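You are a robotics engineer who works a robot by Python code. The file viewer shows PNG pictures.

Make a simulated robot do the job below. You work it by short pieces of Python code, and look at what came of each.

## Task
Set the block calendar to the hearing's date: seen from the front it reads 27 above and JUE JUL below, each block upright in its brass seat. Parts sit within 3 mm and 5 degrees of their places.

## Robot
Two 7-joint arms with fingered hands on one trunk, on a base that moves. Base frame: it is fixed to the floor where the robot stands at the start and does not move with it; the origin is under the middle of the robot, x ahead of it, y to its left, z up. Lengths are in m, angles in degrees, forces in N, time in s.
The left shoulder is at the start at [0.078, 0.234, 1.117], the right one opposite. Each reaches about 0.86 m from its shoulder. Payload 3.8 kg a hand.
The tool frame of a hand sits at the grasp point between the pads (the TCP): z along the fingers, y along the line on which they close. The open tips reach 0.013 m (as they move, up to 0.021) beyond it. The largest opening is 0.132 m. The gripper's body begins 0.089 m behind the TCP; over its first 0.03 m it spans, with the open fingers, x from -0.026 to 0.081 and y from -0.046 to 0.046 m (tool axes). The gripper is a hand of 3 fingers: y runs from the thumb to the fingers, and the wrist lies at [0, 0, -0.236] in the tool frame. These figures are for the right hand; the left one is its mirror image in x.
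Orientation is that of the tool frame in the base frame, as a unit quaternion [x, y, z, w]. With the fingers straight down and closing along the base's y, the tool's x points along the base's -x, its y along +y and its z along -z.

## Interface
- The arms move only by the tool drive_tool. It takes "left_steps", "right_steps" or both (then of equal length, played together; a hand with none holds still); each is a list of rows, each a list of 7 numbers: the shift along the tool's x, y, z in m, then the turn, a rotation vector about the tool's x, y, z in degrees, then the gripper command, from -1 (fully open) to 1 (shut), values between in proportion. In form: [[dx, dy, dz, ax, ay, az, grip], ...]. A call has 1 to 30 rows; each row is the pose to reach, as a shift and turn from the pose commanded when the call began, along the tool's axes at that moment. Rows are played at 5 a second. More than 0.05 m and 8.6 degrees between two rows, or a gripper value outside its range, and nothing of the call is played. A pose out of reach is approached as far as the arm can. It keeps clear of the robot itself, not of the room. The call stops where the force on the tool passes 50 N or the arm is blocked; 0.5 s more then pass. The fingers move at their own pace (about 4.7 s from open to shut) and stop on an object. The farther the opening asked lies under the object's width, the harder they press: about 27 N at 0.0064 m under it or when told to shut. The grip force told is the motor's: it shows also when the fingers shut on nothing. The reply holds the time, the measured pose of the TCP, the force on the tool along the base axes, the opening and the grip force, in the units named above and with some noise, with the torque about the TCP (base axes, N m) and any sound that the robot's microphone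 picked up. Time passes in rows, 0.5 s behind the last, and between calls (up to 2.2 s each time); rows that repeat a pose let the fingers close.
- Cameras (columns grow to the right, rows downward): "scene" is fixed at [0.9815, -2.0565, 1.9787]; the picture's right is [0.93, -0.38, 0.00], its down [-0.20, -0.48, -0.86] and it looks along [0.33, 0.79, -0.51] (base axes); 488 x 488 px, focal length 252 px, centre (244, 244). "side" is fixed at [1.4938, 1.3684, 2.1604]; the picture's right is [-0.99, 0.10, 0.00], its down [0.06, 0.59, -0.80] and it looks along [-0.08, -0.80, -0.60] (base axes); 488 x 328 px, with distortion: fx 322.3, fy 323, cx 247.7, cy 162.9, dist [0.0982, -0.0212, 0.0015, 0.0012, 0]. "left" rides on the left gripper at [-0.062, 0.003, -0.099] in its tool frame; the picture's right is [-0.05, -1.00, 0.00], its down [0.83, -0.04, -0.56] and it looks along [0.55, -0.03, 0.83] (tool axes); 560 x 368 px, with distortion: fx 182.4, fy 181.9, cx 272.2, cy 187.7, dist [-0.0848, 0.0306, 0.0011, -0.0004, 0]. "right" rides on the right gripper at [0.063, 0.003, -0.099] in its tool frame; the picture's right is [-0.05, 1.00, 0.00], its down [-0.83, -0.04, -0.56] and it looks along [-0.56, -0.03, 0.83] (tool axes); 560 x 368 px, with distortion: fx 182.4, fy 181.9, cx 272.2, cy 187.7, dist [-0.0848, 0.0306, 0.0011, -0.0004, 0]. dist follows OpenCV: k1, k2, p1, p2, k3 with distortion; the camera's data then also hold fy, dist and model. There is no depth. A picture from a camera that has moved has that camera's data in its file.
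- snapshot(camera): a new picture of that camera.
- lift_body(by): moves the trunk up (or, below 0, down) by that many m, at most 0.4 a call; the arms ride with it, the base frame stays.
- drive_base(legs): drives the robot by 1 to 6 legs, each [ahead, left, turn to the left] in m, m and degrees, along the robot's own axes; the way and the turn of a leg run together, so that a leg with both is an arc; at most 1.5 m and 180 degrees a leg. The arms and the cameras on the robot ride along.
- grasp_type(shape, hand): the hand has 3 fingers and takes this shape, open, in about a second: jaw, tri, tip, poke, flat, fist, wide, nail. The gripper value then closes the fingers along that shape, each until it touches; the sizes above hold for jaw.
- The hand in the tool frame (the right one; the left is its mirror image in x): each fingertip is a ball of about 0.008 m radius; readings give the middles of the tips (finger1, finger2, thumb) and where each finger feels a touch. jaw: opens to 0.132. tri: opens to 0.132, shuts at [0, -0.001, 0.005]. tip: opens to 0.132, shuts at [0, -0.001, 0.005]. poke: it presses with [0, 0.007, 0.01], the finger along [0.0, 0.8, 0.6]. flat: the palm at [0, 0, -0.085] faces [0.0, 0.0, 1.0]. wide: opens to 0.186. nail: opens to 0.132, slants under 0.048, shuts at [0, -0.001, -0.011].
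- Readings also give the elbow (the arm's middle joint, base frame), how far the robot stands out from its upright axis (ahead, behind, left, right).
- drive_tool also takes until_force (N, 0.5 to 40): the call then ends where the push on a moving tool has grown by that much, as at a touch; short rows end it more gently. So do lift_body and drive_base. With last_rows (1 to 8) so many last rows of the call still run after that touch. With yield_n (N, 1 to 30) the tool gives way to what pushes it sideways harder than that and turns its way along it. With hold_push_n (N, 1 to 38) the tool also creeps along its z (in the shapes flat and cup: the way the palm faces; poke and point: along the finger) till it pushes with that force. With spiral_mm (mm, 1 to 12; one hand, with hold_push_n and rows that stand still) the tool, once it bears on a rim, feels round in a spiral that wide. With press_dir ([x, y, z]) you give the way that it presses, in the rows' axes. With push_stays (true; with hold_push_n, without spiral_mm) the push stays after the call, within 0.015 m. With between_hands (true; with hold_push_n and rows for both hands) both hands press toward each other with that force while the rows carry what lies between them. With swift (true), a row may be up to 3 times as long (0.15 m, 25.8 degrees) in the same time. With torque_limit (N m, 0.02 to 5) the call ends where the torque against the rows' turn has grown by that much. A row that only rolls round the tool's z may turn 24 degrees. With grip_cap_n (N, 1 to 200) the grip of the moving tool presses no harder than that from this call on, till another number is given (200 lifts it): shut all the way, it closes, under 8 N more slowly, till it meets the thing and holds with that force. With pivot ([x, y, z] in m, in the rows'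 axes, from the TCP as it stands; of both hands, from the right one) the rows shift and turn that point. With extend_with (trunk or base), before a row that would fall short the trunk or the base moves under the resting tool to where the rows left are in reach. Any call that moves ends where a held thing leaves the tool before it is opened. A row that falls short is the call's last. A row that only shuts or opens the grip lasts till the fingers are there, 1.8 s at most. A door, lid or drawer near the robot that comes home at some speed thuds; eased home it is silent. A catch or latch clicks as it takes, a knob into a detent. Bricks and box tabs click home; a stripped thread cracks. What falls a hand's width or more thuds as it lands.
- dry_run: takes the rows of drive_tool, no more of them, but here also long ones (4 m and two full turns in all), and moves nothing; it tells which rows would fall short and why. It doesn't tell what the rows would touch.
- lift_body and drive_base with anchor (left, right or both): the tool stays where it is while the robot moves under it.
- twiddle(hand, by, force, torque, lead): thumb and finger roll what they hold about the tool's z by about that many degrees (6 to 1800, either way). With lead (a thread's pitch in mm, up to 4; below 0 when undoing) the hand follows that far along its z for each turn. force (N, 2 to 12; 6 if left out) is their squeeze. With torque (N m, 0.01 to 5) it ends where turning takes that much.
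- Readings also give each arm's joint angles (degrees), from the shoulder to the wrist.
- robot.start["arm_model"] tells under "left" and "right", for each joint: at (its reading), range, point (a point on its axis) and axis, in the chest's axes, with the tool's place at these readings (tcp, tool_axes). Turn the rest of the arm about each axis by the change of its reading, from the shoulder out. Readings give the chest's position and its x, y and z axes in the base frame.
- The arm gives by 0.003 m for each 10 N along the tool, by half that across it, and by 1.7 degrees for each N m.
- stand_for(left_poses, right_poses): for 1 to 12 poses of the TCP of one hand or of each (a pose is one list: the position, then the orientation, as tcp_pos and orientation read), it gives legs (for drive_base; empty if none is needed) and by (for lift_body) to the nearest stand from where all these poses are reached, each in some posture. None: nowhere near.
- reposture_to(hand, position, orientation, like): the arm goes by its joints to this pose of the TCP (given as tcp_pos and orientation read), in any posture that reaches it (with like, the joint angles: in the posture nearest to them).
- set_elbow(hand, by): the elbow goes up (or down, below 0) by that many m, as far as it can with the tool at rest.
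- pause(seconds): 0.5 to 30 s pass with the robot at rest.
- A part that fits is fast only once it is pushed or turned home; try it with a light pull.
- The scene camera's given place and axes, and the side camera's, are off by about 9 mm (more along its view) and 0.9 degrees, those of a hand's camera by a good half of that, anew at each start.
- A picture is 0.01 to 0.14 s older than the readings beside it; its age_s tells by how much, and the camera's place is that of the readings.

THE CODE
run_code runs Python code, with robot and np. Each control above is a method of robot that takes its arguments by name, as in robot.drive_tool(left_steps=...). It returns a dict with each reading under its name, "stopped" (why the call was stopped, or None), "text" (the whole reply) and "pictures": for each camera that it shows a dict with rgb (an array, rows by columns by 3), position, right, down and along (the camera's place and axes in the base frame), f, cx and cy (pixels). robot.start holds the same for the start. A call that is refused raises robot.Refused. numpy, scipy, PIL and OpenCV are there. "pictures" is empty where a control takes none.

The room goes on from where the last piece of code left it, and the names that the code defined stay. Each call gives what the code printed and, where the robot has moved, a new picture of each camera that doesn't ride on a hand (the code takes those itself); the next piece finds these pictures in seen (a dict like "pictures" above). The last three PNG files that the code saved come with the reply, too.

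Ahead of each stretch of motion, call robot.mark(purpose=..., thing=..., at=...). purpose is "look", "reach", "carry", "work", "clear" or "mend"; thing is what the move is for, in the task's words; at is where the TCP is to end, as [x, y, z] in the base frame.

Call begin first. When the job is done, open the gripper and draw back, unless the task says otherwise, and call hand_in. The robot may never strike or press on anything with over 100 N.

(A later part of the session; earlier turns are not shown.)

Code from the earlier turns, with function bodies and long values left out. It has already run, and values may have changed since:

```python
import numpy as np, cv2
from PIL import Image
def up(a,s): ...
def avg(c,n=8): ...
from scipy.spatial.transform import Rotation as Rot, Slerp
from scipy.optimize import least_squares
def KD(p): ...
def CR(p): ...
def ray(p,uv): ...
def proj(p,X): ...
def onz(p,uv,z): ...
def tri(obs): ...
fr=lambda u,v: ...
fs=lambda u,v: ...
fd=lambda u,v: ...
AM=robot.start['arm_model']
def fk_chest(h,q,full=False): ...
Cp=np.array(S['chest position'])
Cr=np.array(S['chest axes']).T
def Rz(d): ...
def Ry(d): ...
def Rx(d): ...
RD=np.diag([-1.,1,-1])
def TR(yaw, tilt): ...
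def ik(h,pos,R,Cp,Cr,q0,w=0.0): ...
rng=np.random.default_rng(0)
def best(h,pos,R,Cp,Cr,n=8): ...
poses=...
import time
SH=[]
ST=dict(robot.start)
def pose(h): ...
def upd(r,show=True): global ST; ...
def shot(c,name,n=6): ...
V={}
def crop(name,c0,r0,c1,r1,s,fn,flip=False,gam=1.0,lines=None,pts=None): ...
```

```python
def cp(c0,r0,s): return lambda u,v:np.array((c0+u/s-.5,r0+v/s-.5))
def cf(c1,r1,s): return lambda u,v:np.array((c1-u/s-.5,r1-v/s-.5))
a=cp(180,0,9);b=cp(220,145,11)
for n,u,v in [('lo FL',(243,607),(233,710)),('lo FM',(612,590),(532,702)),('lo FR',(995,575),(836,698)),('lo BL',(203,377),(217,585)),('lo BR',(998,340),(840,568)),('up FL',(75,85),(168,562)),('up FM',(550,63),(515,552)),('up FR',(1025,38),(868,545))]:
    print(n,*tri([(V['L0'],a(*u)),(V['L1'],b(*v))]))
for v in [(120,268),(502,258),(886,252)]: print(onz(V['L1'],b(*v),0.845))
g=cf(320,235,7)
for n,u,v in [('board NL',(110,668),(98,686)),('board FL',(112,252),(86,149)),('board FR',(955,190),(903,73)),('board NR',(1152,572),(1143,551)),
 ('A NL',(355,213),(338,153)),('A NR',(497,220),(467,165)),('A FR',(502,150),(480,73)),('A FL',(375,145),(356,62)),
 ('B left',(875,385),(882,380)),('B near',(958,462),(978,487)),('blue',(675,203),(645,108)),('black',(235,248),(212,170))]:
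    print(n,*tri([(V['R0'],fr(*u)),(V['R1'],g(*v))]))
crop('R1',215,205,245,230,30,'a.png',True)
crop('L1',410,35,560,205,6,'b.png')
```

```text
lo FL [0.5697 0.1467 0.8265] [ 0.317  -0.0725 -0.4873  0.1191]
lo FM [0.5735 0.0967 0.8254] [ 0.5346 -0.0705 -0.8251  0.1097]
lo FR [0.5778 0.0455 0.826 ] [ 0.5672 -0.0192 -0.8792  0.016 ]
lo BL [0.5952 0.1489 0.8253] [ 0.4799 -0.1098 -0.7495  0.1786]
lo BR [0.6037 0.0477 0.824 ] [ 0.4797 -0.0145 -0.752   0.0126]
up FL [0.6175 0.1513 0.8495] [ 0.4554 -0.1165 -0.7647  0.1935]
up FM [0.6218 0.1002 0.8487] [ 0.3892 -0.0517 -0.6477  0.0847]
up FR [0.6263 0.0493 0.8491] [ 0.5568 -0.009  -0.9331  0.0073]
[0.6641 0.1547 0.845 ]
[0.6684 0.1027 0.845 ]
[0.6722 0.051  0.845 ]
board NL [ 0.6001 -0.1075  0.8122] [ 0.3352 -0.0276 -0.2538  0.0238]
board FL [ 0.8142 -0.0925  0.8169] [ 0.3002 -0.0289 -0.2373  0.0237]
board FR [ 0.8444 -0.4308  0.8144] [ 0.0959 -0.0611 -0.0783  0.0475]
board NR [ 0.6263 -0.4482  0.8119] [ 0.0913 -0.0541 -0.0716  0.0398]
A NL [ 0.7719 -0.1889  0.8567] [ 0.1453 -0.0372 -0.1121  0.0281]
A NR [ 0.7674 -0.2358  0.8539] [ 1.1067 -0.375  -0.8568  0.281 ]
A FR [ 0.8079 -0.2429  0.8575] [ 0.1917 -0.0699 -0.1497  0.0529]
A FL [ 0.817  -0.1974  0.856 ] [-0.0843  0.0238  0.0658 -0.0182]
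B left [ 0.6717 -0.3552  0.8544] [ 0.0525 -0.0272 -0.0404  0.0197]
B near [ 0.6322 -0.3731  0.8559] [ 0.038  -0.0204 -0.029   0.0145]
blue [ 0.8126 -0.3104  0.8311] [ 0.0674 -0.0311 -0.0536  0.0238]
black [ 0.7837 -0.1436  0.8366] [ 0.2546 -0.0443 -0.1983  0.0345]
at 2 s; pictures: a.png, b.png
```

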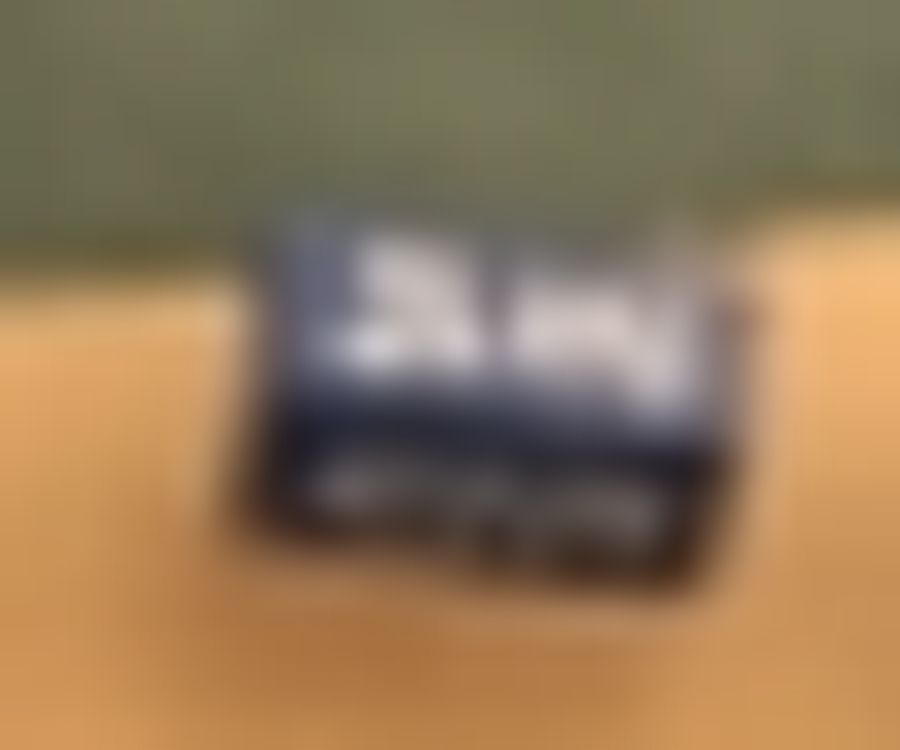

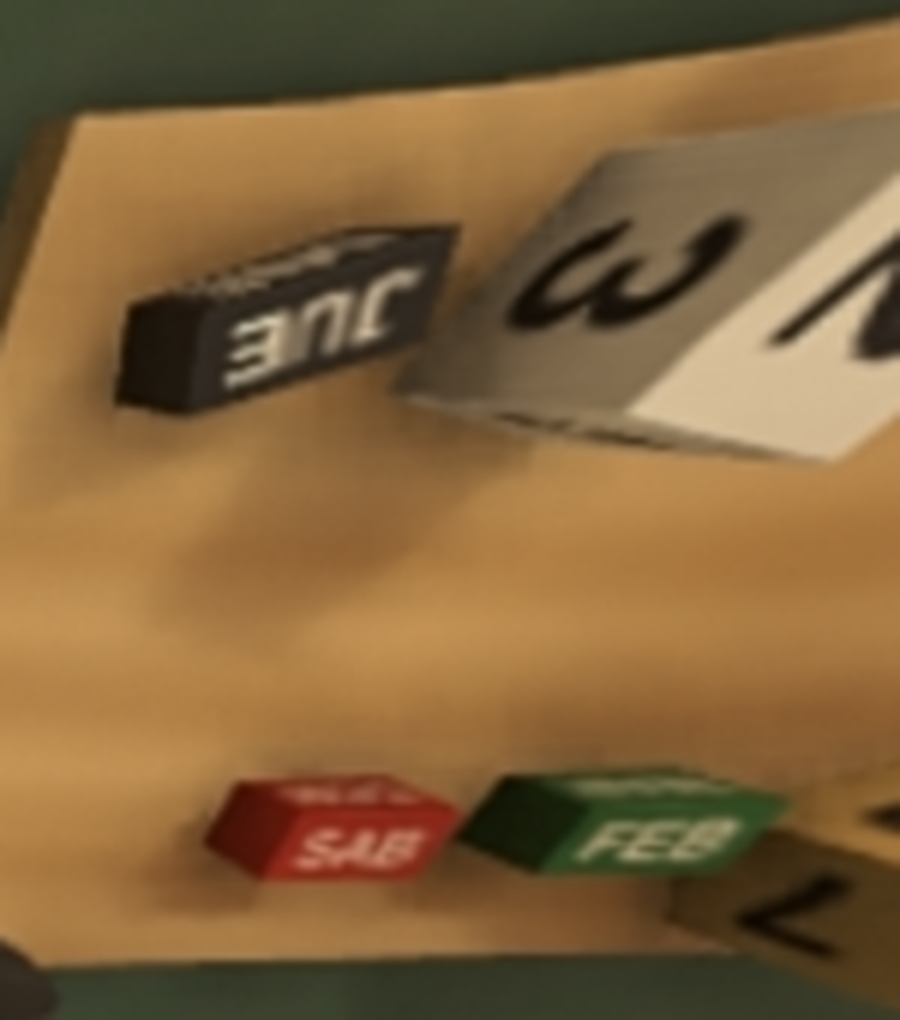

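```python
CMD={h:pose(h) for h in('left','right')}; GR={'left':-1.,'right':-1.}
def gw(w): return float(np.clip(1-2*w/0.132,-1,1))
def row(h,p,R,g):
    p0,R0=CMD[h]; return [*map(float,R0.T@(np.array(p)-p0)),*map(float,Rot.from_matrix(R0.T@R).as_rotvec(degrees=True)),float(g)]
def ang(A,B): return np.degrees(Rot.from_matrix(A.T@B).magnitude())
from scipy.ndimage import gaussian_filter1d
def path(h,wps,v=0.035,w=7.5,n=None,smooth=0.8):
    # wps: (pos,R,grip). flowing path with eased ends; returns list of (p,R,g)
    pts=[(CMD[h][0],CMD[h][1],GR[h])]
    for x in wps: pts.append((np.array(x[0],float),x[1] if x[1] is not None else pts[-1][1],x[2] if len(x)>2 and x[2] is not None else pts[-1][2]))
    d=[max(np.linalg.norm(b[0]-a[0])/v,ang(a[1],b[1])/w,1e-3) for a,b in zip(pts,pts[1:])]
    s=np.concatenate([[0],np.cumsum(d)]); T=s[-1]
    M=400; ss=np.linspace(0,T,M)
    Pp=np.array([np.interp(ss,s,[x[0][k] for x in pts]) for k in range(3)]).T
    Q=Slerp(s,Rot.from_matrix([x[1] for x in pts]))(np.clip(ss,0,T)).as_quat()
    for i in range(1,M):
        if Q[i]@Q[i-1]<0: Q[i]*=-1
    if len(wps)>1 and smooth>0:
        def sm(A):
            E=np.concatenate([2*A[0]-A[:0:-1],A,2*A[-1]-A[-2::-1]]); return gaussian_filter1d(E,min(smooth/T*M,M/5),axis=0)[M-1:2*M-1]
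        Pp=sm(Pp);Q=sm(Q)
    N=n or int(np.ceil(T+2)); ramp=min(2,N/2)
    tt=np.linspace(0,N,N*50+1); vel=np.minimum(1,np.minimum(tt,N-tt)/ramp); c=np.concatenate([[0],np.cumsum((vel[1:]+vel[:-1])/2)]); c=c/c[-1]*T
    out=[]
    for u in c[50::50]:
        p=np.array([np.interp(u,ss,Pp[:,k]) for k in range(3)]); q=np.array([np.interp(u,ss,Q[:,k]) for k in range(4)])
        out.append((p,Rot.from_quat(q).as_matrix(),float(np.clip(np.interp(u,s,[x[2] for x in pts]),-1,1))))
    return out
def brief(r,hs):
    print('t',r['clock'],'stopped',r['stopped'])
    for h in hs:
        p,R=pose(h); print(h,'pos',p,'err mm',(p-CMD[h][0])*1000,'rot err',Rot.from_matrix(R@CMD[h][1].T).as_rotvec(degrees=True).round(2))
    for l in r['text'].split('\n'):
        if any(l.startswith(o) for o in('left','right') if o not in hs) or l.startswith(('clock','trunk travel','stands out','chest axes')) or '_tcp_pos' in l or '_orientation' in l: continue
        print('  ',l)
def play(paths,**kw):
    n=len(next(iter(paths.values())))
    for i in range(0,n,30):
        r=robot.drive_tool(**{h+'_steps':[row(h,*x) for x in pp[i:i+30]] for h,pp in paths.items()},**kw); upd(r,False)
        for h,pp in paths.items():
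            e=pp[i:i+30][-1]; CMD[h]=(e[0],e[1]); GR[h]=e[2]
        if r['stopped']: break
    brief(r,list(paths))
    if r['stopped']:
        for h in paths: CMD[h]=pose(h)
    return r
def dry(h,wps):
    r=robot.dry_run(**{h+'_steps':[row(h,x[0],x[1],GR[h]) for x in wps]}); print(r['text']); return r
RA=TR(81,-40); cA=np.array([0.791,-0.216,0.836])
RAp=TR(184.8,50); sA=np.array([0.643,0.127,0.868])
Z=np.array([0,0,1.])
r=dry('right',[(cA-0.12*RA[:,2],RA),(cA-0.012*RA[:,2],RA),(cA+0.09*Z,RA),((cA+sA)/2+0.1*Z,Slerp([0,1],Rot.from_matrix([RA,RAp]))(0.5).as_matrix()),(sA+0.05*Z,RAp),(sA-0.012*RAp[:,2],RAp)])
RL=TR(80,-20)
r=dry('left',[([0.65,0.33,0.92],RL)])
print(RL)
```

```text
right hand would fall short: row 4, 5, 6 (row 4: joint 2 at its end (1 is at the shoulder); short by 0.037 m and 13.0 degrees; the last pose is in reach with the trunk moved by 0.05 m; with extend_with the robot looks for a place from which the rows are in reach)
right fingertips at the last pose, as now bent (base frame): [[0.651, 0.053, 0.881], [0.636, 0.052, 0.862], [0.63, 0.201, 0.872]]
every row is in reach
left fingertips at the last pose, as now bent (base frame): [[0.58, 0.357, 0.918], [0.576, 0.335, 0.91], [0.724, 0.319, 0.916]]
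[[-0.1632 -0.9848  0.0594]
 [-0.9254  0.1736  0.3368]
 [-0.342   0.     -0.9397]]
at 2 s; pictures: scene, side
```

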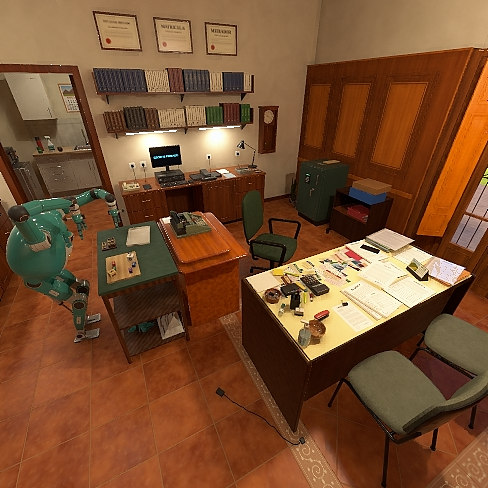

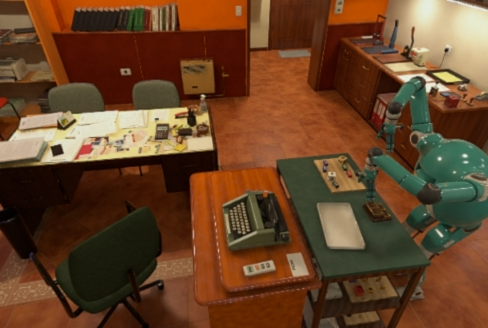

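```python
def pq(p,R): return [*map(float,p),*map(float,Rot.from_matrix(R).as_quat())]
def sf(h,ps):
    r=robot.stand_for(**{h+'_poses':[pq(*x) for x in ps]}); return r['text'].replace('\n',' | ')
Cp=np.array(ST['chest position']); Cr=np.array(ST['chest axes']).T
cJ=np.array([0.784,-0.144,0.827]); sJ=np.array([0.585,0.122,0.835]); sL=np.array([0.589,0.072,0.835]); sB=np.array([0.647,0.076,0.872]); cB=np.array([0.66,-0.385,0.84])
poses={'A pick o2 40':(cA,TR(81,-40)),'A place o2 50':(sA,TR(184.8,50)),'A place o2 45':(sA,TR(184.8,45)),'A place o2 45 up':(sA+.05*Z,TR(184.8,45)),
'A pick o1 60':(cA,TR(-99,60)),'A place o1 30':(sA,TR(4.8,-30)),'A place o1 30 up':(sA+.05*Z,TR(4.8,-30)),
'J pick 60':(cJ,TR(200,60)),'J place 30':(sJ,TR(4.8,-30)),'J place 35':(sJ,TR(4.8,-35)),'J place 35 up':(sJ+.05*Z,TR(4.8,-35)),'J place 45':(sJ,TR(4.8,-45)),
'L place':(sL,TR(94.8,0)),'L place b':(sL,TR(-85.2,0)),
'B pick 60':(cB,TR(-90-60,60)),'B place 30':(sB,TR(-85.2,-30)),'B place 20':(sB,TR(-85.2,-20)),'B pick o2':(cB,TR(30,-45)),'B place o2':(sB,TR(94.8,45))}
for k,(p,R) in poses.items():
    o=best('right',p,R,Cp,Cr,12)
    print(k,sf('right',[(p,R)]))
    for m,q in o[:2]: print('      ',round(m),q.round(),'elbow',Cp+Cr@fk_chest('right',q,True)[2][3])
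```

```text
A pick o2 40 legs: [] | by: -0.1
       48 [ 66.  71. -42.  84. -66.  67.  26.] elbow [ 0.4854 -0.4649  1.034 ]
       40 [ 60.  65. -29.  83. -75.  75.  29.] elbow [ 0.4823 -0.4554  0.9995]
A place o2 50 legs: [] | by: 0.0
       23 [ 147.    7. -115.  118. -122.   75.   59.] elbow [ 0.5541 -0.047   1.2563]
       19 [ 124.   15.  -99.  119. -133.   96.   43.] elbow [ 0.6114 -0.1084  1.157 ]
A place o2 45 legs: [] | by: 0.0
       22 [ 148.    9. -115.  118.   62.  -69. -124.] elbow [ 0.5528 -0.0567  1.2693]
       21 [ 123.   17.  -96.  118. -130.   94.   39.] elbow [ 0.6162 -0.1236  1.1533]
A place o2 45 up legs: [] | by: -0.1
       24 [ 139.   19. -100.  120. -118.   84.   42.] elbow [ 0.5893 -0.1131  1.2451]
       24 [ 134.   20.  -96.  120. -120.   89.   40.] elbow [ 0.6013 -0.1227  1.2204]
A pick o1 60 legs: [] | by: -0.1
       18 [ 64.  73. -51.  75. 146. -61.  -1.] elbow [ 0.4754 -0.4715  1.0327]
       11 [ 70.  75. -62.  76. 153. -59.  -5.] elbow [ 0.4817 -0.4718  1.0525]
A place o1 30 legs: [] | by: 0.0
       25 [ 137.   21. -103.  113. -108.   69. -147.] elbow [ 0.5966 -0.1239  1.2346]
       23 [ 131.   22.  -99.  113. -111.   75. -149.] elbow [ 0.6081 -0.1359  1.2089]
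A place o1 30 up legs: [] | by: 0.0
       14 [ 121.   24.  -81.  114. -112.   92. -158.] elbow [ 0.6223 -0.1627  1.1641]
       11 [ 159.   18. -115.  113.   89.  -50.   31.] elbow [ 0.5257 -0.0945  1.334 ]
J pick 60 legs: [] | by: 0.0
       19 [ 28.  21.  -3. 125.  20. -66.  94.] elbow [ 0.3518 -0.3103  0.7947]
       19 [ 29.   0.  10. 125.  18. -73.  72.] elbow [ 0.3441 -0.2019  0.7778]
J place 30 legs: [] | by: 0.0
       23 [ 116.   17.  -90.  120. -121.   92. -144.] elbow [ 0.6203 -0.1322  1.1192]
       16 [ 110.   17.  -85.  119. -125.   99. -148.] elbow [ 0.6205 -0.1409  1.083 ]
J place 35 legs: [] | by: -0.1
       23 [ 137.   11. -106.  121. -116.   76. -129.] elbow [ 0.5863 -0.0771  1.2172]
       22 [ 120.   15.  -94.  121. -124.   93. -138.] elbow [ 0.6156 -0.1154  1.1328]
J place 35 up legs: [] | by: 0.0
       21 [ 133.   17.  -95.  123. -113.   85. -136.] elbow [ 0.5992 -0.1096  1.2151]
       18 [ 122.   18.  -87.  123. -118.   97. -142.] elbow [ 0.6164 -0.1255  1.1555]
J place 45 legs: [] | by: -0.1
       15 [ 120.    9.  -99.  122. -131.  100. -131.] elbow [ 0.6066 -0.0879  1.1272]
       8 [ 111.   11.  -94.  122. -137.  107. -138.] elbow [ 0.6113 -0.107   1.0795]
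L place legs: [] | by: 0.0
       33 [114.  32. -86. 111. -91.  79.  99.] elbow [ 0.6278 -0.2186  1.1306]
       33 [112.  32. -84. 111.  89. -80. -81.] elbow [ 0.628  -0.2199  1.1234]
L place b legs: [] | by: 0.0
       33 [111.  32. -83. 111. -92.  82. -82.] elbow [ 0.628  -0.2211  1.1163]
       28 [106.  31. -77. 111. -95.  87. -82.] elbow [ 0.6267 -0.2243  1.0871]
B pick 60 legs: [] | by: 0.0
       27 [-23.  73.  24. 117. 116. -22.  39.] elbow [ 0.1986 -0.5228  1.0444]
       27 [-18.  65.  26. 117. 105. -30.  47.] elbow [ 0.1882 -0.5101  1.0044]
B place 30 legs: [[0.0, 0.075, 0.0]] | by: 0.0
       22 [ 134.   10. -105.   78.  -68.   93.  -98.] elbow [ 0.5903 -0.0745  1.2002]
       16 [128.  11. -97.  78. -75.  99. -96.] elbow [ 0.6009 -0.0863  1.175 ]
B place 20 legs: [[0.0, 0.075, 0.0]] | by: 0.0
       26 [129.  19. -97.  86. -75.  89. -95.] elbow [ 0.6098 -0.1245  1.1916]
       18 [121.  19. -88.  86. -82.  97. -93.] elbow [ 0.6188 -0.1355  1.1546]
B pick o2 legs: [] | by: 0.0
       26 [ -35.   90.   32.  118.  103.  -23. -114.] elbow [ 0.2504 -0.5343  1.1295]
       26 [-31.  87.  31. 118. -80.  26.  68.] elbow [ 0.2442 -0.5348  1.1147]
B place o2 legs: [[0.0, 0.15, 0.0]] | by: 0.0
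       17 [ 140.   -5. -120.   63.  -56.   98.   73.] elbow [0.5454 0.0007 1.1918]
       7 [ 130.   -1. -106.   63.  -71.  108.   78.] elbow [ 0.5711 -0.0244  1.1589]
at 2 s; pictures: scene, side
```

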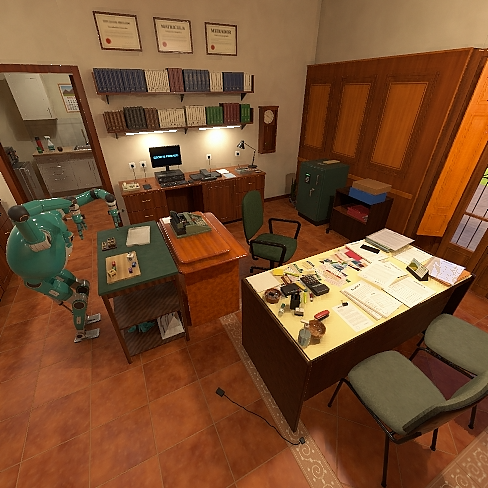

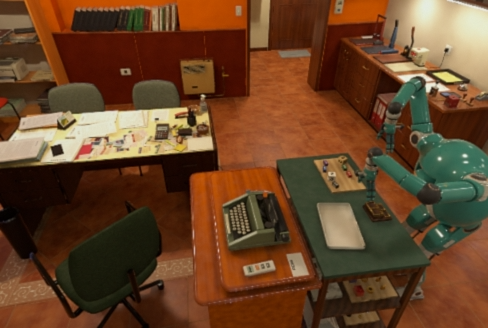

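```python
RA=TR(81,-45)
pre=cA+np.array([-0.008,-0.075,0.105]); Rpre=TR(81,-32)
robot.mark(purpose='reach',thing='white number block (2)',at=[float(x) for x in cA])
def repost(h,p,R,like):
    r=robot.reposture_to(hand=h,position=[float(x) for x in p],orientation=[float(x) for x in Rot.from_matrix(R).as_quat()],like=[float(x) for x in like]); upd(r,False)
    CMD[h]=(np.array(p),R); brief(r,[h]); return r
q,e=ik('right',pre,Rpre,Cp,Cr,np.array([66,71,-42,84,-66,67,26.]),0.002); print(q,e)
r=repost('right',pre,Rpre,q)
shot('right','R2');shot('left','L2')
up(V['R2']['rgb'],2).save('r.png');up(V['L2']['rgb'],2).save('l.png')
```

```text
[ 75.3303  80.7977 -40.0719  81.6401 -64.4435  82.982   28.0187] 0.0022705093321438077
t 5.3 stopped None
right pos [ 0.7832 -0.2913  0.9407] err mm [ 0.2 -0.3 -0.3] rot err [ 0.11 -0.    0.14]
   right_wrist_force: [0.4, 0.3, -0.5]
   right_torque: [0.02, -0.01, 0.0]
   right_grip_width: 0.1319
   right_grip_force: 0.0
   right_shape: jaw
   right_fingertips: [[0.0127, 0.0736, 0.0045], [-0.0119, 0.0737, 0.0044], [-0.0005, -0.0746, 0.0042]]
   right_joint angles: [75.0, 80.7, -39.6, 81.5, -64.5, 83.2, 27.8]
   right_elbow: [0.475, -0.4791, 1.0993]
   robot x, y, heading: [0.2262, 0.0307, 0.0]
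   chest position: [0.2587, 0.0316, 1.1072]
at 5 s; pictures: scene, side, r.png, l.png
```

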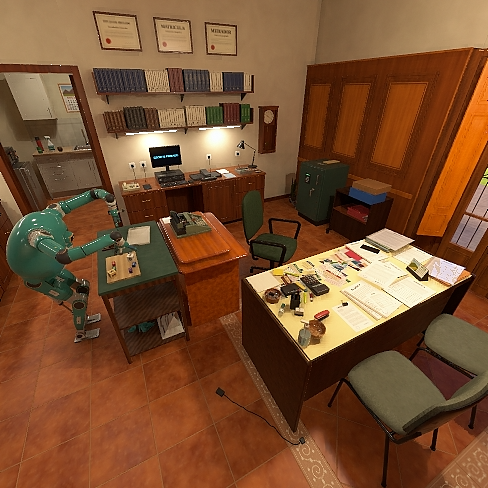

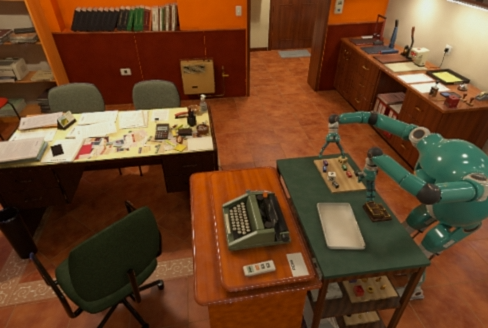

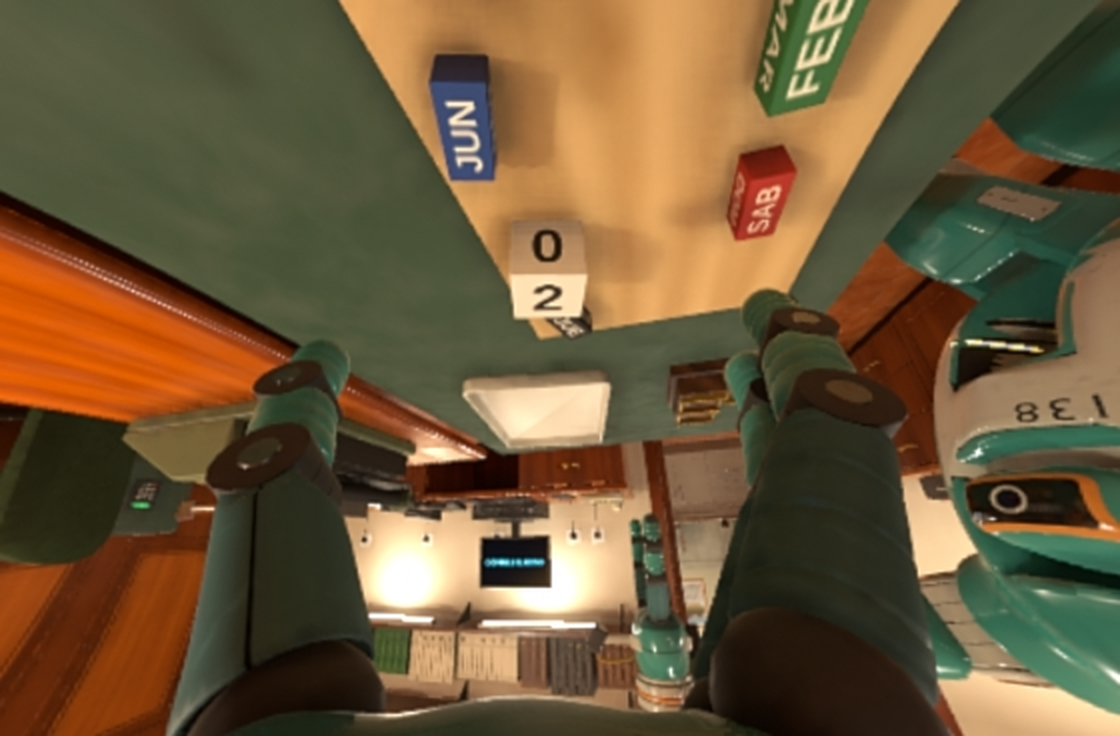

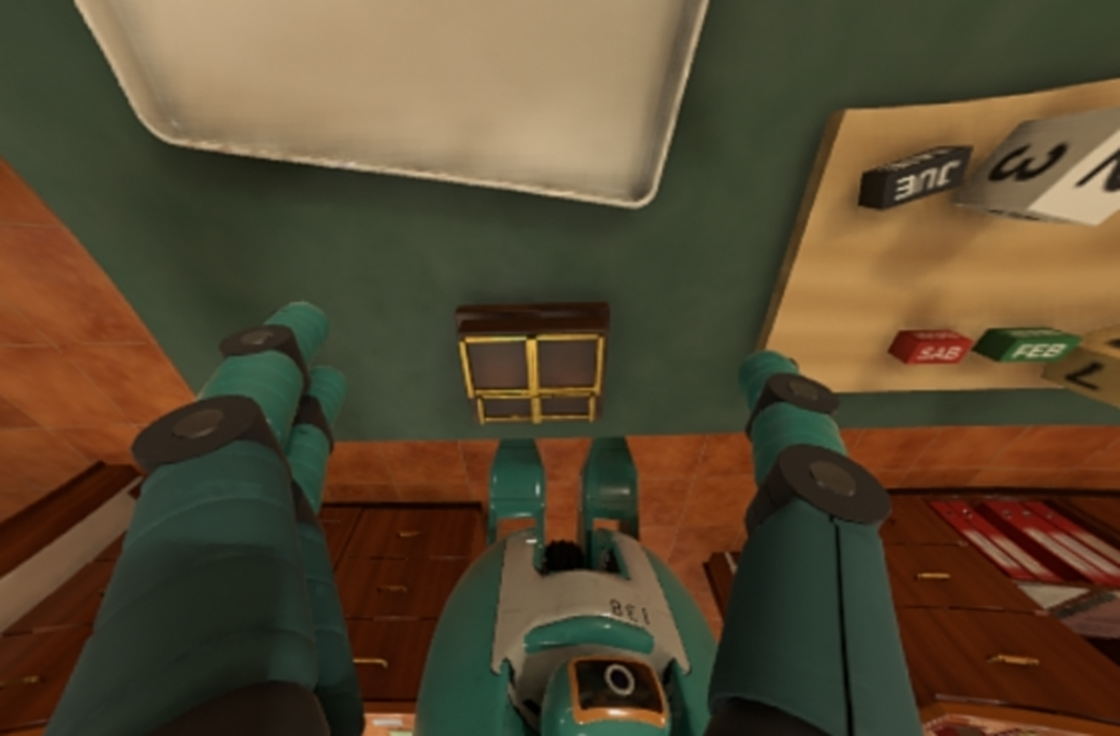

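```python
crop('R2',200,15,310,180,7,'a.png')
crop('R2',340,0,450,130,8,'b.png')
crop('L2',420,45,560,125,9,'c.png',gam=.7)
```

```text
at 5 s; pictures: a.png, b.png, c.png
```

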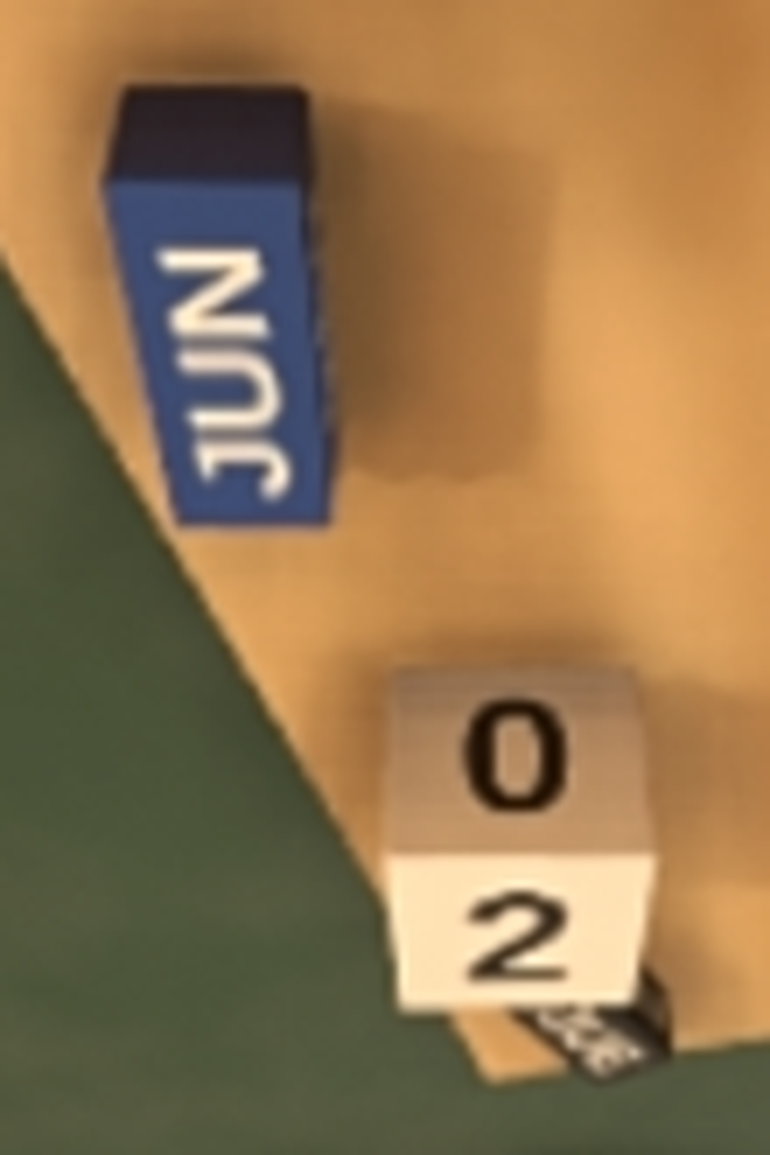

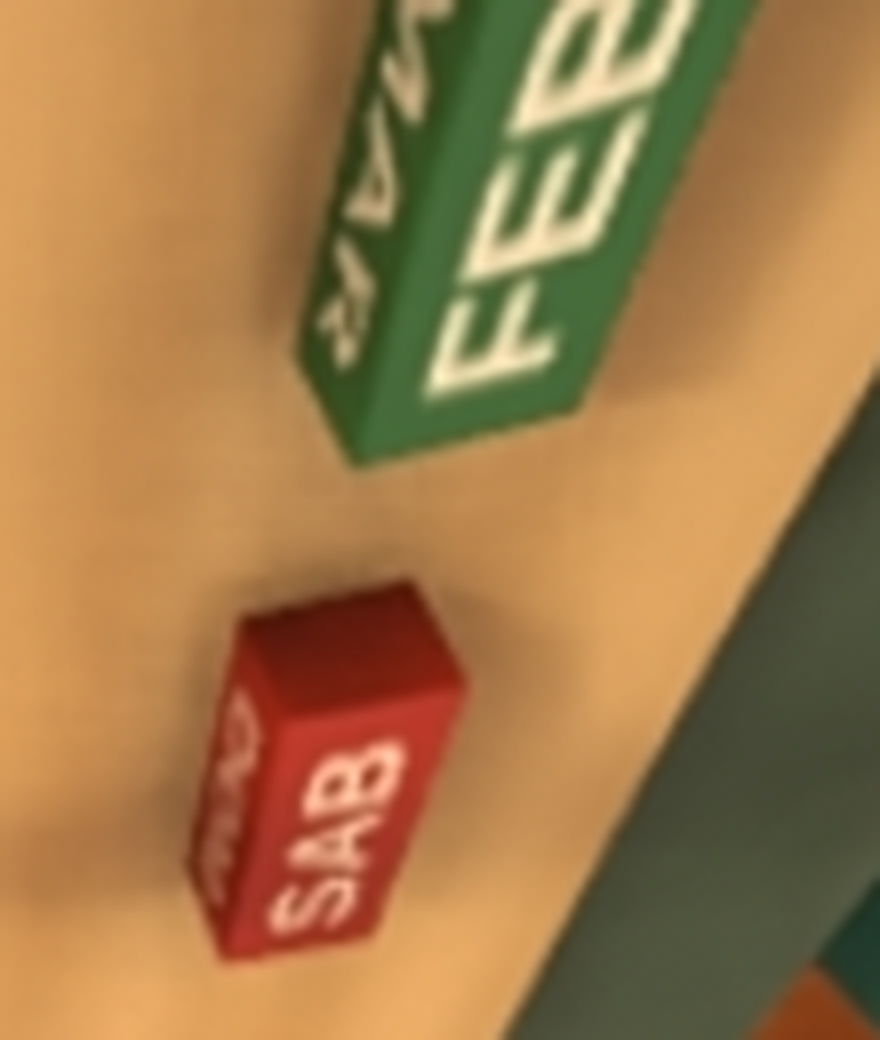

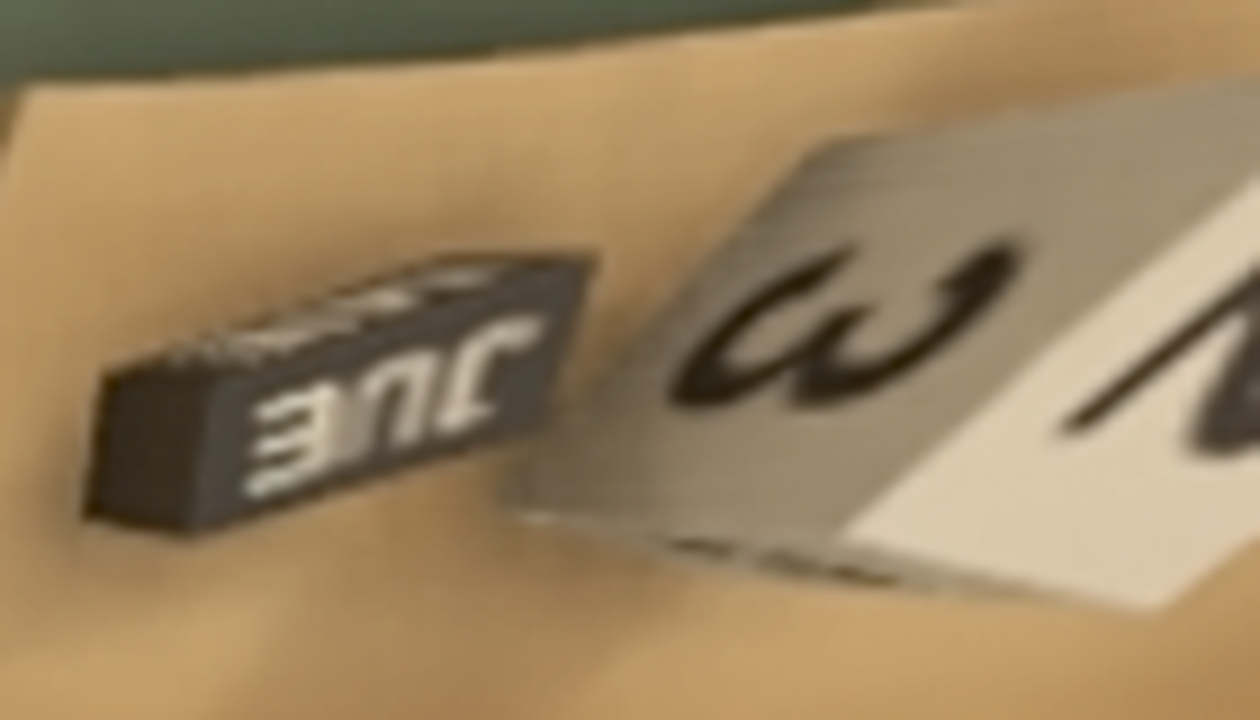

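```python
crop('R2',135,160,190,210,12,'a.png',pts=[V['R2']['tcp'][0]+V['R2']['tcp'][1]@t for t in V['R2']['tips']],gam=.7)
crop('R2',355,135,415,205,12,'b.png',pts=[V['R2']['tcp'][0]+V['R2']['tcp'][1]@t for t in V['R2']['tips']],gam=.7)
crop('R1',355,105,440,175,12,'c.png',gam=.7)
for n in V:
    p=V[n]; t,R=p['tcp']; print(n,R.T@(p['position']-t),Rot.from_matrix(R.T@CR(p)).as_rotvec(degrees=True))
for i in range(4):
    r=robot.snapshot(camera='right'); print(r['pictures']['right']['position'],r['pictures']['right']['along'],list(r.keys()))
```

```text
L0 [-0.0621  0.0035 -0.098 ] [-25.9033  27.2734 -90.0624]
R0 [ 0.0639  0.0032 -0.0995] [-25.9439 -27.369   90.0272]
L1 [-0.0618  0.0042 -0.0989] [-25.8823  27.1128 -89.9928]
R1 [ 0.0629  0.0028 -0.099 ] [-25.8845 -27.2446  89.9101]
R2 [ 0.0627  0.0023 -0.0992] [-26.0933 -27.3214  90.1122]
L2 [-0.0632  0.0014 -0.0997] [-25.8268  27.1431 -90.0348]
[ 0.7646 -0.3955  0.9914] [ 0.1679  0.8976 -0.4076] ['stopped', 'text', 'taken', 'pictures']
[ 0.7646 -0.3955  0.9914] [ 0.1679  0.8976 -0.4076] ['stopped', 'text', 'taken', 'pictures']
[ 0.7646 -0.3955  0.9914] [ 0.1679  0.8976 -0.4076] ['stopped', 'text', 'taken', 'pictures']
[ 0.7646 -0.3955  0.9914] [ 0.1679  0.8976 -0.4076] ['stopped', 'text', 'taken', 'pictures']
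at 5 s; pictures: a.png, b.png, c.png
```

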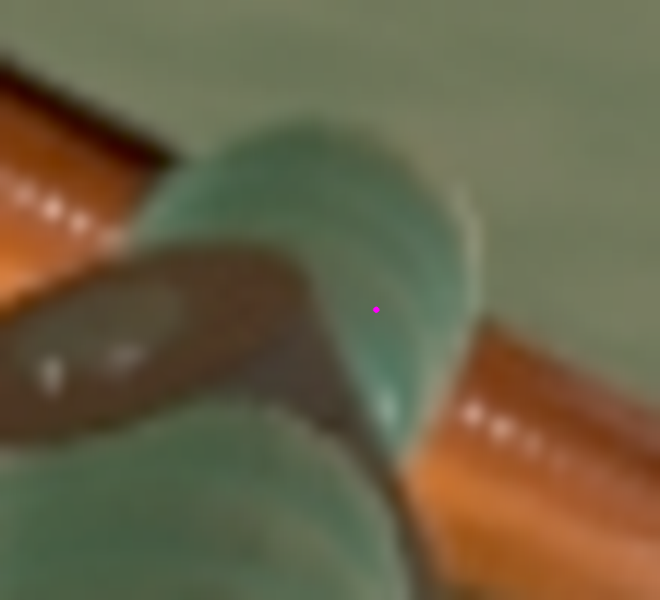

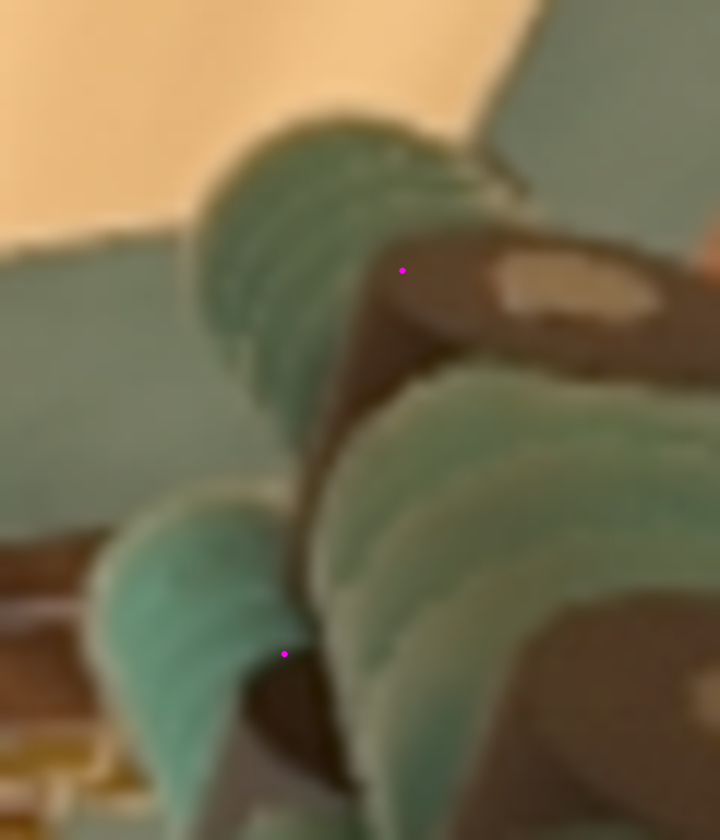

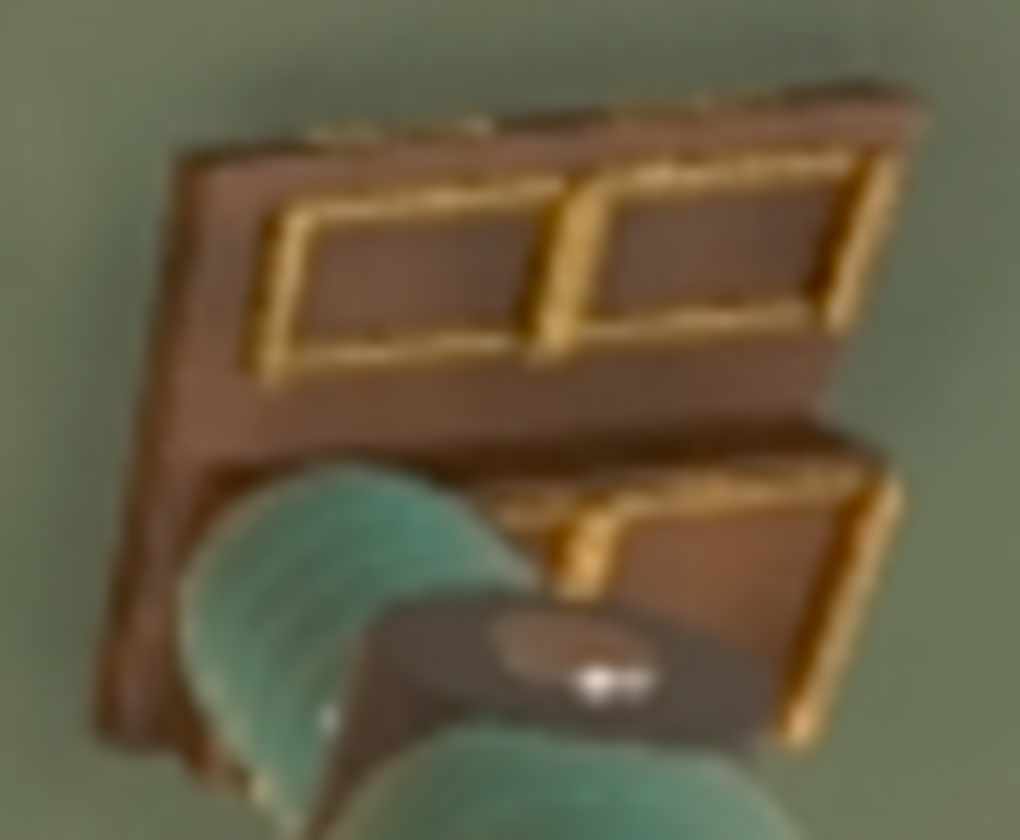

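```python
# parameters
par={'cr':np.zeros(6),'cl':np.zeros(6),'zb':np.array([0.813]),'dim':np.array([0.044,0.044,0.022]),
 'A':np.array([0.791,-0.216,-9]),'B':np.array([0.66,-0.385,28]),'blue':np.array([0.812,-0.31,-9]),'black':np.array([0.784,-0.144,22]),'red':np.array([0.66,-0.22,3]),'green':np.array([0.66,-0.3,3]),
 'stand':np.array([0.5865,0.0975,4.8]),'sd':np.array([0.825,0.849,0.051,0.026,0.059,0.048]),
 'bNL':np.array([0.6,-0.107]),'bFL':np.array([0.814,-0.0925]),'bFR':np.array([0.844,-0.43]),'bNR':np.array([0.626,-0.448])}
def cal(p,pr=None):
    pr=pr or par
    if isinstance(p,str): p=V[p]
    c=pr['cr' if p['cam']=='right' else 'cl']+pr.get('n_'+p['name'],np.zeros(6)); R=CR(p); q=dict(p)
    q['position']=p['position']+R@c[:3]*1e-3; R2=R@Rot.from_rotvec(c[3:],degrees=True).as_matrix()
    q['right'],q['down'],q['along']=R2.T; return q
def half(o,pr): 
    a,L,w=pr['dim']; return np.array([a,a,a])/2 if o in('A','B') else np.array([w,L,w])/2
def P3(key,pr):
    o=key[0]
    if o in('bNL','bFL','bFR','bNR'): return np.array([*pr[o],pr['zb'][0]])
    if o in('lo','up'):
        zl,zu,pit,dl,off,du=pr['sd']; s=pr['stand']
        v=np.array([key[1]*dl/2,key[2]*pit,zl]) if o=='lo' else np.array([off+key[1]*du/2,key[2]*pit,zu])
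        return np.array([s[0],s[1],0])+Rz(s[2])@v
    hh=half(o,pr); return np.array([pr[o][0],pr[o][1],pr['zb'][0]+hh[2]])+Rz(pr[o][2])@(hh*key[1:])
OBS=[]
def add(v,f,l,sg=0.4):
    for k,uv in l: OBS.append((v,k,f(*uv),sg))
add('R2',cp(200,15,7),[(('blue',1,-1,1),(105,181)),(('blue',-1,-1,1),(303,183)),(('blue',-1,1,1),(331,526)),(('blue',1,1,1),(176,527)),(('blue',1,-1,-1),(125,87)),(('blue',-1,-1,-1),(307,88)),
(('A',1,-1,1),(386,853)),(('A',-1,-1,1),(657,853)),(('A',-1,1,1),(636,1004)),(('A',1,1,1),(399,1010)),(('A',1,-1,-1),(391,666)),(('A',-1,-1,-1),(636,667)),(('bFL',),(484,1082))],.3)
add('R2',cp(340,0,8),[(('red',1,-1,1),(283,722)),(('red',-1,-1,1),(468,684)),(('red',-1,1,1),(374,938)),(('red',1,1,1),(222,964)),(('red',1,-1,-1),(241,620)),(('red',-1,-1,-1),(411,580)),(('red',1,1,-1),(186,864)),(('green',1,1,1),(356,469)),(('green',-1,1,1),(582,410)),(('green',1,1,-1),(294,356))])
add('L2',cp(420,45,9),[(('black',1,1,1),(213,372)),(('black',1,-1,1),(598,258)),(('black',-1,-1,1),(545,425)),(('black',-1,1,1),(190,535)),(('black',1,1,-1),(105,374)),(('black',-1,1,-1),(83,518)),(('A',-1,1,1),(843,535)),(('A',-1,-1,1),(1155,610)),(('A',-1,1,-1),(503,510)),(('A',1,1,-1),(815,143)),(('bFL',),(28,92))],.5)
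add('L1',cp(410,35,6),[(('red',-1,1,1),(262,881)),(('red',1,1,1),(304,813)),(('red',1,-1,1),(461,810)),(('red',-1,-1,1),(410,880)),(('red',-1,1,-1),(204,842)),(('red',1,1,-1),(242,781)),(('green',-1,1,1),(535,876)),(('green',1,1,1),(590,803)),(('green',1,-1,1),(790,800)),(('green',-1,1,-1),(457,838)),(('green',1,1,-1),(505,775))],.5)
add('L0',cp(180,0,9),[(('lo',-1,1),(243,607)),(('lo',-1,0),(612,590)),(('lo',-1,-1),(995,575)),(('lo',1,1),(203,377)),(('lo',1,-1),(998,340)),(('lo',1,0),(598,355)),(('up',-1,1),(75,85)),(('up',-1,0),(550,63)),(('up',-1,-1),(1025,38))],.4)
add('L0',cp(0,0,2),[(('bNL',),(828,92))],.7)
add('L1',cp(220,145,11),[(('lo',-1,1),(233,710)),(('lo',-1,0),(532,702)),(('lo',-1,-1),(836,698)),(('lo',1,1),(217,585)),(('lo',1,-1),(840,568)),(('up',-1,1),(168,562)),(('up',-1,0),(515,552)),(('up',-1,-1),(868,545)),(('up',1,1),(120,268)),(('up',1,0),(502,258)),(('up',1,-1),(886,252))],.4)
add('R1',cp(355,105,12),[(('lo',-1,-1),(297,215)),(('lo',-1,0),(592,182)),(('lo',-1,1),(885,160)),(('lo',1,-1),(273,358)),(('lo',1,0),(555,335)),(('lo',1,1),(843,310)),(('up',-1,1),(890,478)),(('up',-1,0),(602,505)),(('up',1,1),(797,735))],.5)
add('R1',g,[(('bNL',),(98,686)),(('bFL',),(86,149)),(('bFR',),(903,73)),(('bNR',),(1143,551)),(('A',-1,1,1),(338,153)),(('A',-1,-1,1),(467,165)),(('A',1,-1,1),(480,73)),(('A',1,1,1),(356,62)),(('B',1,1,1),(882,380)),(('B',-1,1,1),(978,487)),(('B',1,1,-1),(840,438)),(('B',-1,1,-1),(928,535))],.5)
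add('R0',lambda u,v:np.array(fr(u,v)),[(('bNL',),(110,668)),(('bFL',),(112,252)),(('bFR',),(955,190)),(('bNR',),(1152,572)),(('A',-1,1,1),(355,213)),(('A',1,-1,1),(502,150)),(('A',1,1,1),(375,145)),(('B',1,1,1),(875,385)),(('B',-1,1,1),(958,462)),(('B',-1,-1,1),(1065,412)),(('B',-1,1,-1),(938,555))],.6)
TIP=[('R2',2,cp(135,160,12)(*u)) for u in[(250,132),(310,114),(380,132),(440,180),(470,250),(465,320)]]+[('R2',0,cp(355,135,12)(*u)) for u in[(400,122),(340,114),(280,130),(225,178),(197,250),(208,315)]]+[('R2',1,cp(355,135,12)(*u)) for u in[(220,490),(160,510),(110,560),(92,620),(105,685)]]
def pack(pr,keys): return np.concatenate([pr[k] for k in keys])
def unpack(x,pr,keys):
    q=dict(pr);i=0
    for k in keys: q[k]=x[i:i+len(pr[k])];i+=len(pr[k])
    return q
par['rt']=np.array([8.5])
MR=np.array([0.063,0.003,-0.099])
def tipres(pr):
    out=[]
    for v,i,uv in TIP:
        p=V[v];R=p['tcp'][1];t=p['position']-R@MR
        o,d=ray(cal(v,{'cr':pr['cr'],'cl':pr['cl']}),uv); c=t+R@p['tips'][i]; out.append((np.linalg.norm(np.cross(c-o,d))*1000-pr['rt'][0])/0.7)
    return np.array(out)
def BA(usetip=True):
    global par
    views=sorted({o[0] for o in OBS})
    for v in views: par.setdefault('n_'+v,np.zeros(6))
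    keys=list(par)
    def f(x):
        pr=unpack(x,par,keys); res=[]
        for v in views:
            ob=[o for o in OBS if o[0]==v]
            res.append(((proj(cal(v,pr),[P3(o[1],pr) for o in ob])-[o[2] for o in ob])/np.array([o[3] for o in ob])[:,None]).ravel())
        for v in views: res.append(pr['n_'+v]/[.3,.3,.3,.05,.05,.05])
        res+= [pr['cr']/[3,3,3,.4,.4,.4],pr['cl']/[3,3,3,.4,.4,.4],(pr['rt']-8.5)/1]
        if usetip: res.append(tipres(pr))
        return np.concatenate(res)
    r=least_squares(f,pack(par,keys),loss='soft_l1',x_scale='jac',max_nfev=30); par=unpack(r.x,par,keys)
    sd=unpack(np.sqrt(np.diag(np.linalg.pinv(r.jac.T@r.jac))),par,keys)
    print('rms',np.sqrt(np.mean(r.fun**2)))
    for k in keys: print(k,par[k],'+-',sd[k])
BA(False);print(tipres(par));BA(True);print(tipres(par))
```

```text
rms 0.750661995368852
cr [ 1.1673  3.6696  0.0977 -0.0074  0.4289  0.1883] +- [1.5706 2.4432 2.0276 0.1495 0.2176 0.1632]
cl [-0.7947  1.3752  1.9569  0.1118 -0.2621  0.4874] +- [1.9226 1.4139 2.5943 0.205  0.1729 0.1494]
zb [0.8158] +- [0.0028]
dim [0.0436 0.0429 0.0211] +- [0.0003 0.0003 0.0002]
A [  0.7926  -0.2114 -12.1052] +- [0.0012 0.0013 0.3976]
B [ 0.6645 -0.3787 26.5944] +- [0.0019 0.0018 1.8013]
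blue [  0.8102  -0.3047 -13.54  ] +- [0.0013 0.0014 0.3673]
black [ 0.789  -0.1394 21.5242] +- [0.0012 0.0014 0.8822]
red [ 0.667  -0.2343  4.0747] +- [0.0015 0.0012 0.4848]
green [ 0.6726 -0.3093  4.5937] +- [0.0016 0.0013 0.8013]
stand [0.5849 0.0982 4.1297] +- [0.0013 0.0016 0.1878]
sd [0.8239 0.8479 0.0511 0.0259 0.0598 0.0486] +- [0.0027 0.0027 0.0002 0.0003 0.0003 0.0006]
bNL [ 0.6032 -0.1026] +- [0.0013 0.0015]
bFL [ 0.8232 -0.0873] +- [0.0012 0.0015]
bFR [ 0.8468 -0.4254] +- [0.0026 0.0027]
bNR [ 0.6281 -0.4412] +- [0.0021 0.0023]
rt [8.5] +- [1.]
n_L0 [ 0.0388  0.0634 -0.0155 -0.0059  0.0006  0.0115] +- [0.2938 0.3052 0.2954 0.0501 0.0487 0.0509]
n_L1 [ 0.0593 -0.0513 -0.1066  0.0093  0.0442 -0.0044] +- [0.2954 0.295  0.3163 0.0498 0.0639 0.0478]
n_L2 [-0.1112  0.0011  0.1474 -0.0016 -0.0554 -0.002 ] +- [0.3224 0.287  0.3383 0.0488 0.0745 0.0479]
n_R0 [ 0.0346  0.036  -0.0033 -0.0061  0.0085 -0.0042] +- [0.2957 0.2975 0.2983 0.0474 0.0472 0.0491]
n_R1 [-0.0457  0.0288 -0.0161 -0.0045 -0.011   0.0069] +- [0.2961 0.294  0.2962 0.0478 0.0478 0.0495]
n_R2 [ 0.0217 -0.0415  0.0204  0.0106  0.007   0.    ] +- [0.2998 0.3007 0.2989 0.0507 0.0503 0.0494]
[-0.6778 -0.3534 -0.9313 -1.3164 -1.2152 -0.4137 -5.2308 -5.2165 -4.5433 -3.2929 -1.3704  0.2681 -3.198  -2.8236 -1.891  -0.7059  0.6633]
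rms 0.8040556235259398
cr [ 0.9702  1.971   1.052  -0.093   0.4438  0.0035] +- [0.6561 0.6583 1.1713 0.1357 0.1872 0.1376]
cl [-1.0316  0.6037  3.7932  0.0719 -0.1537  0.3853] +- [1.84   1.2137 1.2162 0.2048 0.1627 0.1441]
zb [0.8141] +- [0.0012]
dim [0.0436 0.0429 0.0211] +- [0.0003 0.0003 0.0002]
A [  0.7928  -0.2111 -11.9281] +- [0.0005 0.001  0.3981]
B [ 0.6653 -0.379  26.8975] +- [0.0015 0.0014 1.8355]
blue [  0.8106  -0.3043 -13.4093] +- [0.0006 0.0009 0.3608]
black [ 0.789  -0.1391 21.6514] +- [0.0007 0.0012 0.8762]
red [ 0.6675 -0.2344  4.2741] +- [0.0009 0.0008 0.4765]
green [ 0.6732 -0.3094  4.7439] +- [0.001  0.0008 0.7888]
stand [0.5842 0.098  4.27  ] +- [0.0009 0.0015 0.1838]
sd [0.8217 0.8458 0.0511 0.0259 0.0599 0.0487] +- [0.0015 0.0014 0.0002 0.0003 0.0003 0.0006]
bNL [ 0.6029 -0.1027] +- [0.0008 0.0013]
bFL [ 0.8231 -0.0868] +- [0.0008 0.0013]
bFR [ 0.8484 -0.4255] +- [0.0024 0.0022]
bNR [ 0.629  -0.4418] +- [0.0016 0.0019]
rt [8.2102] +- [0.5326]
n_L0 [ 0.2104  0.1228  0.0329 -0.0153  0.0139  0.025 ] +- [0.3696 0.3282 0.2957 0.0526 0.0511 0.0572]
n_L1 [-0.0545 -0.096  -0.1744  0.0165  0.0289 -0.013 ] +- [0.2893 0.3085 0.3556 0.0522 0.0549 0.0495]
n_L2 [-0.1421 -0.0163  0.1606  0.     -0.07   -0.0055] +- [0.3398 0.2873 0.3467 0.0486 0.0815 0.0483]
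n_R0 [-0.0139  0.0136 -0.      0.0008 -0.0053  0.0016] +- [0.293  0.293  0.2981 0.0459 0.0465 0.0489]
n_R1 [-0.0016  0.0969  0.0352 -0.0177 -0.0045  0.0166] +- [0.2893 0.3043 0.2974 0.0488 0.0462 0.0526]
n_R2 [ 0.0916 -0.0173  0.0015  0.0125  0.0149  0.0112] +- [0.3139 0.2954 0.2968 0.0506 0.0526 0.0511]
[ 1.0379  1.7095  1.2434  0.5598 -0.1098 -0.252  -3.1732 -2.4426 -1.6917 -1.0516 -0.2907  0.2481 -0.2496  0.0595  0.2394  0.3443  0.4833]
at 5 s; pictures: none, as the robot has not moved
```

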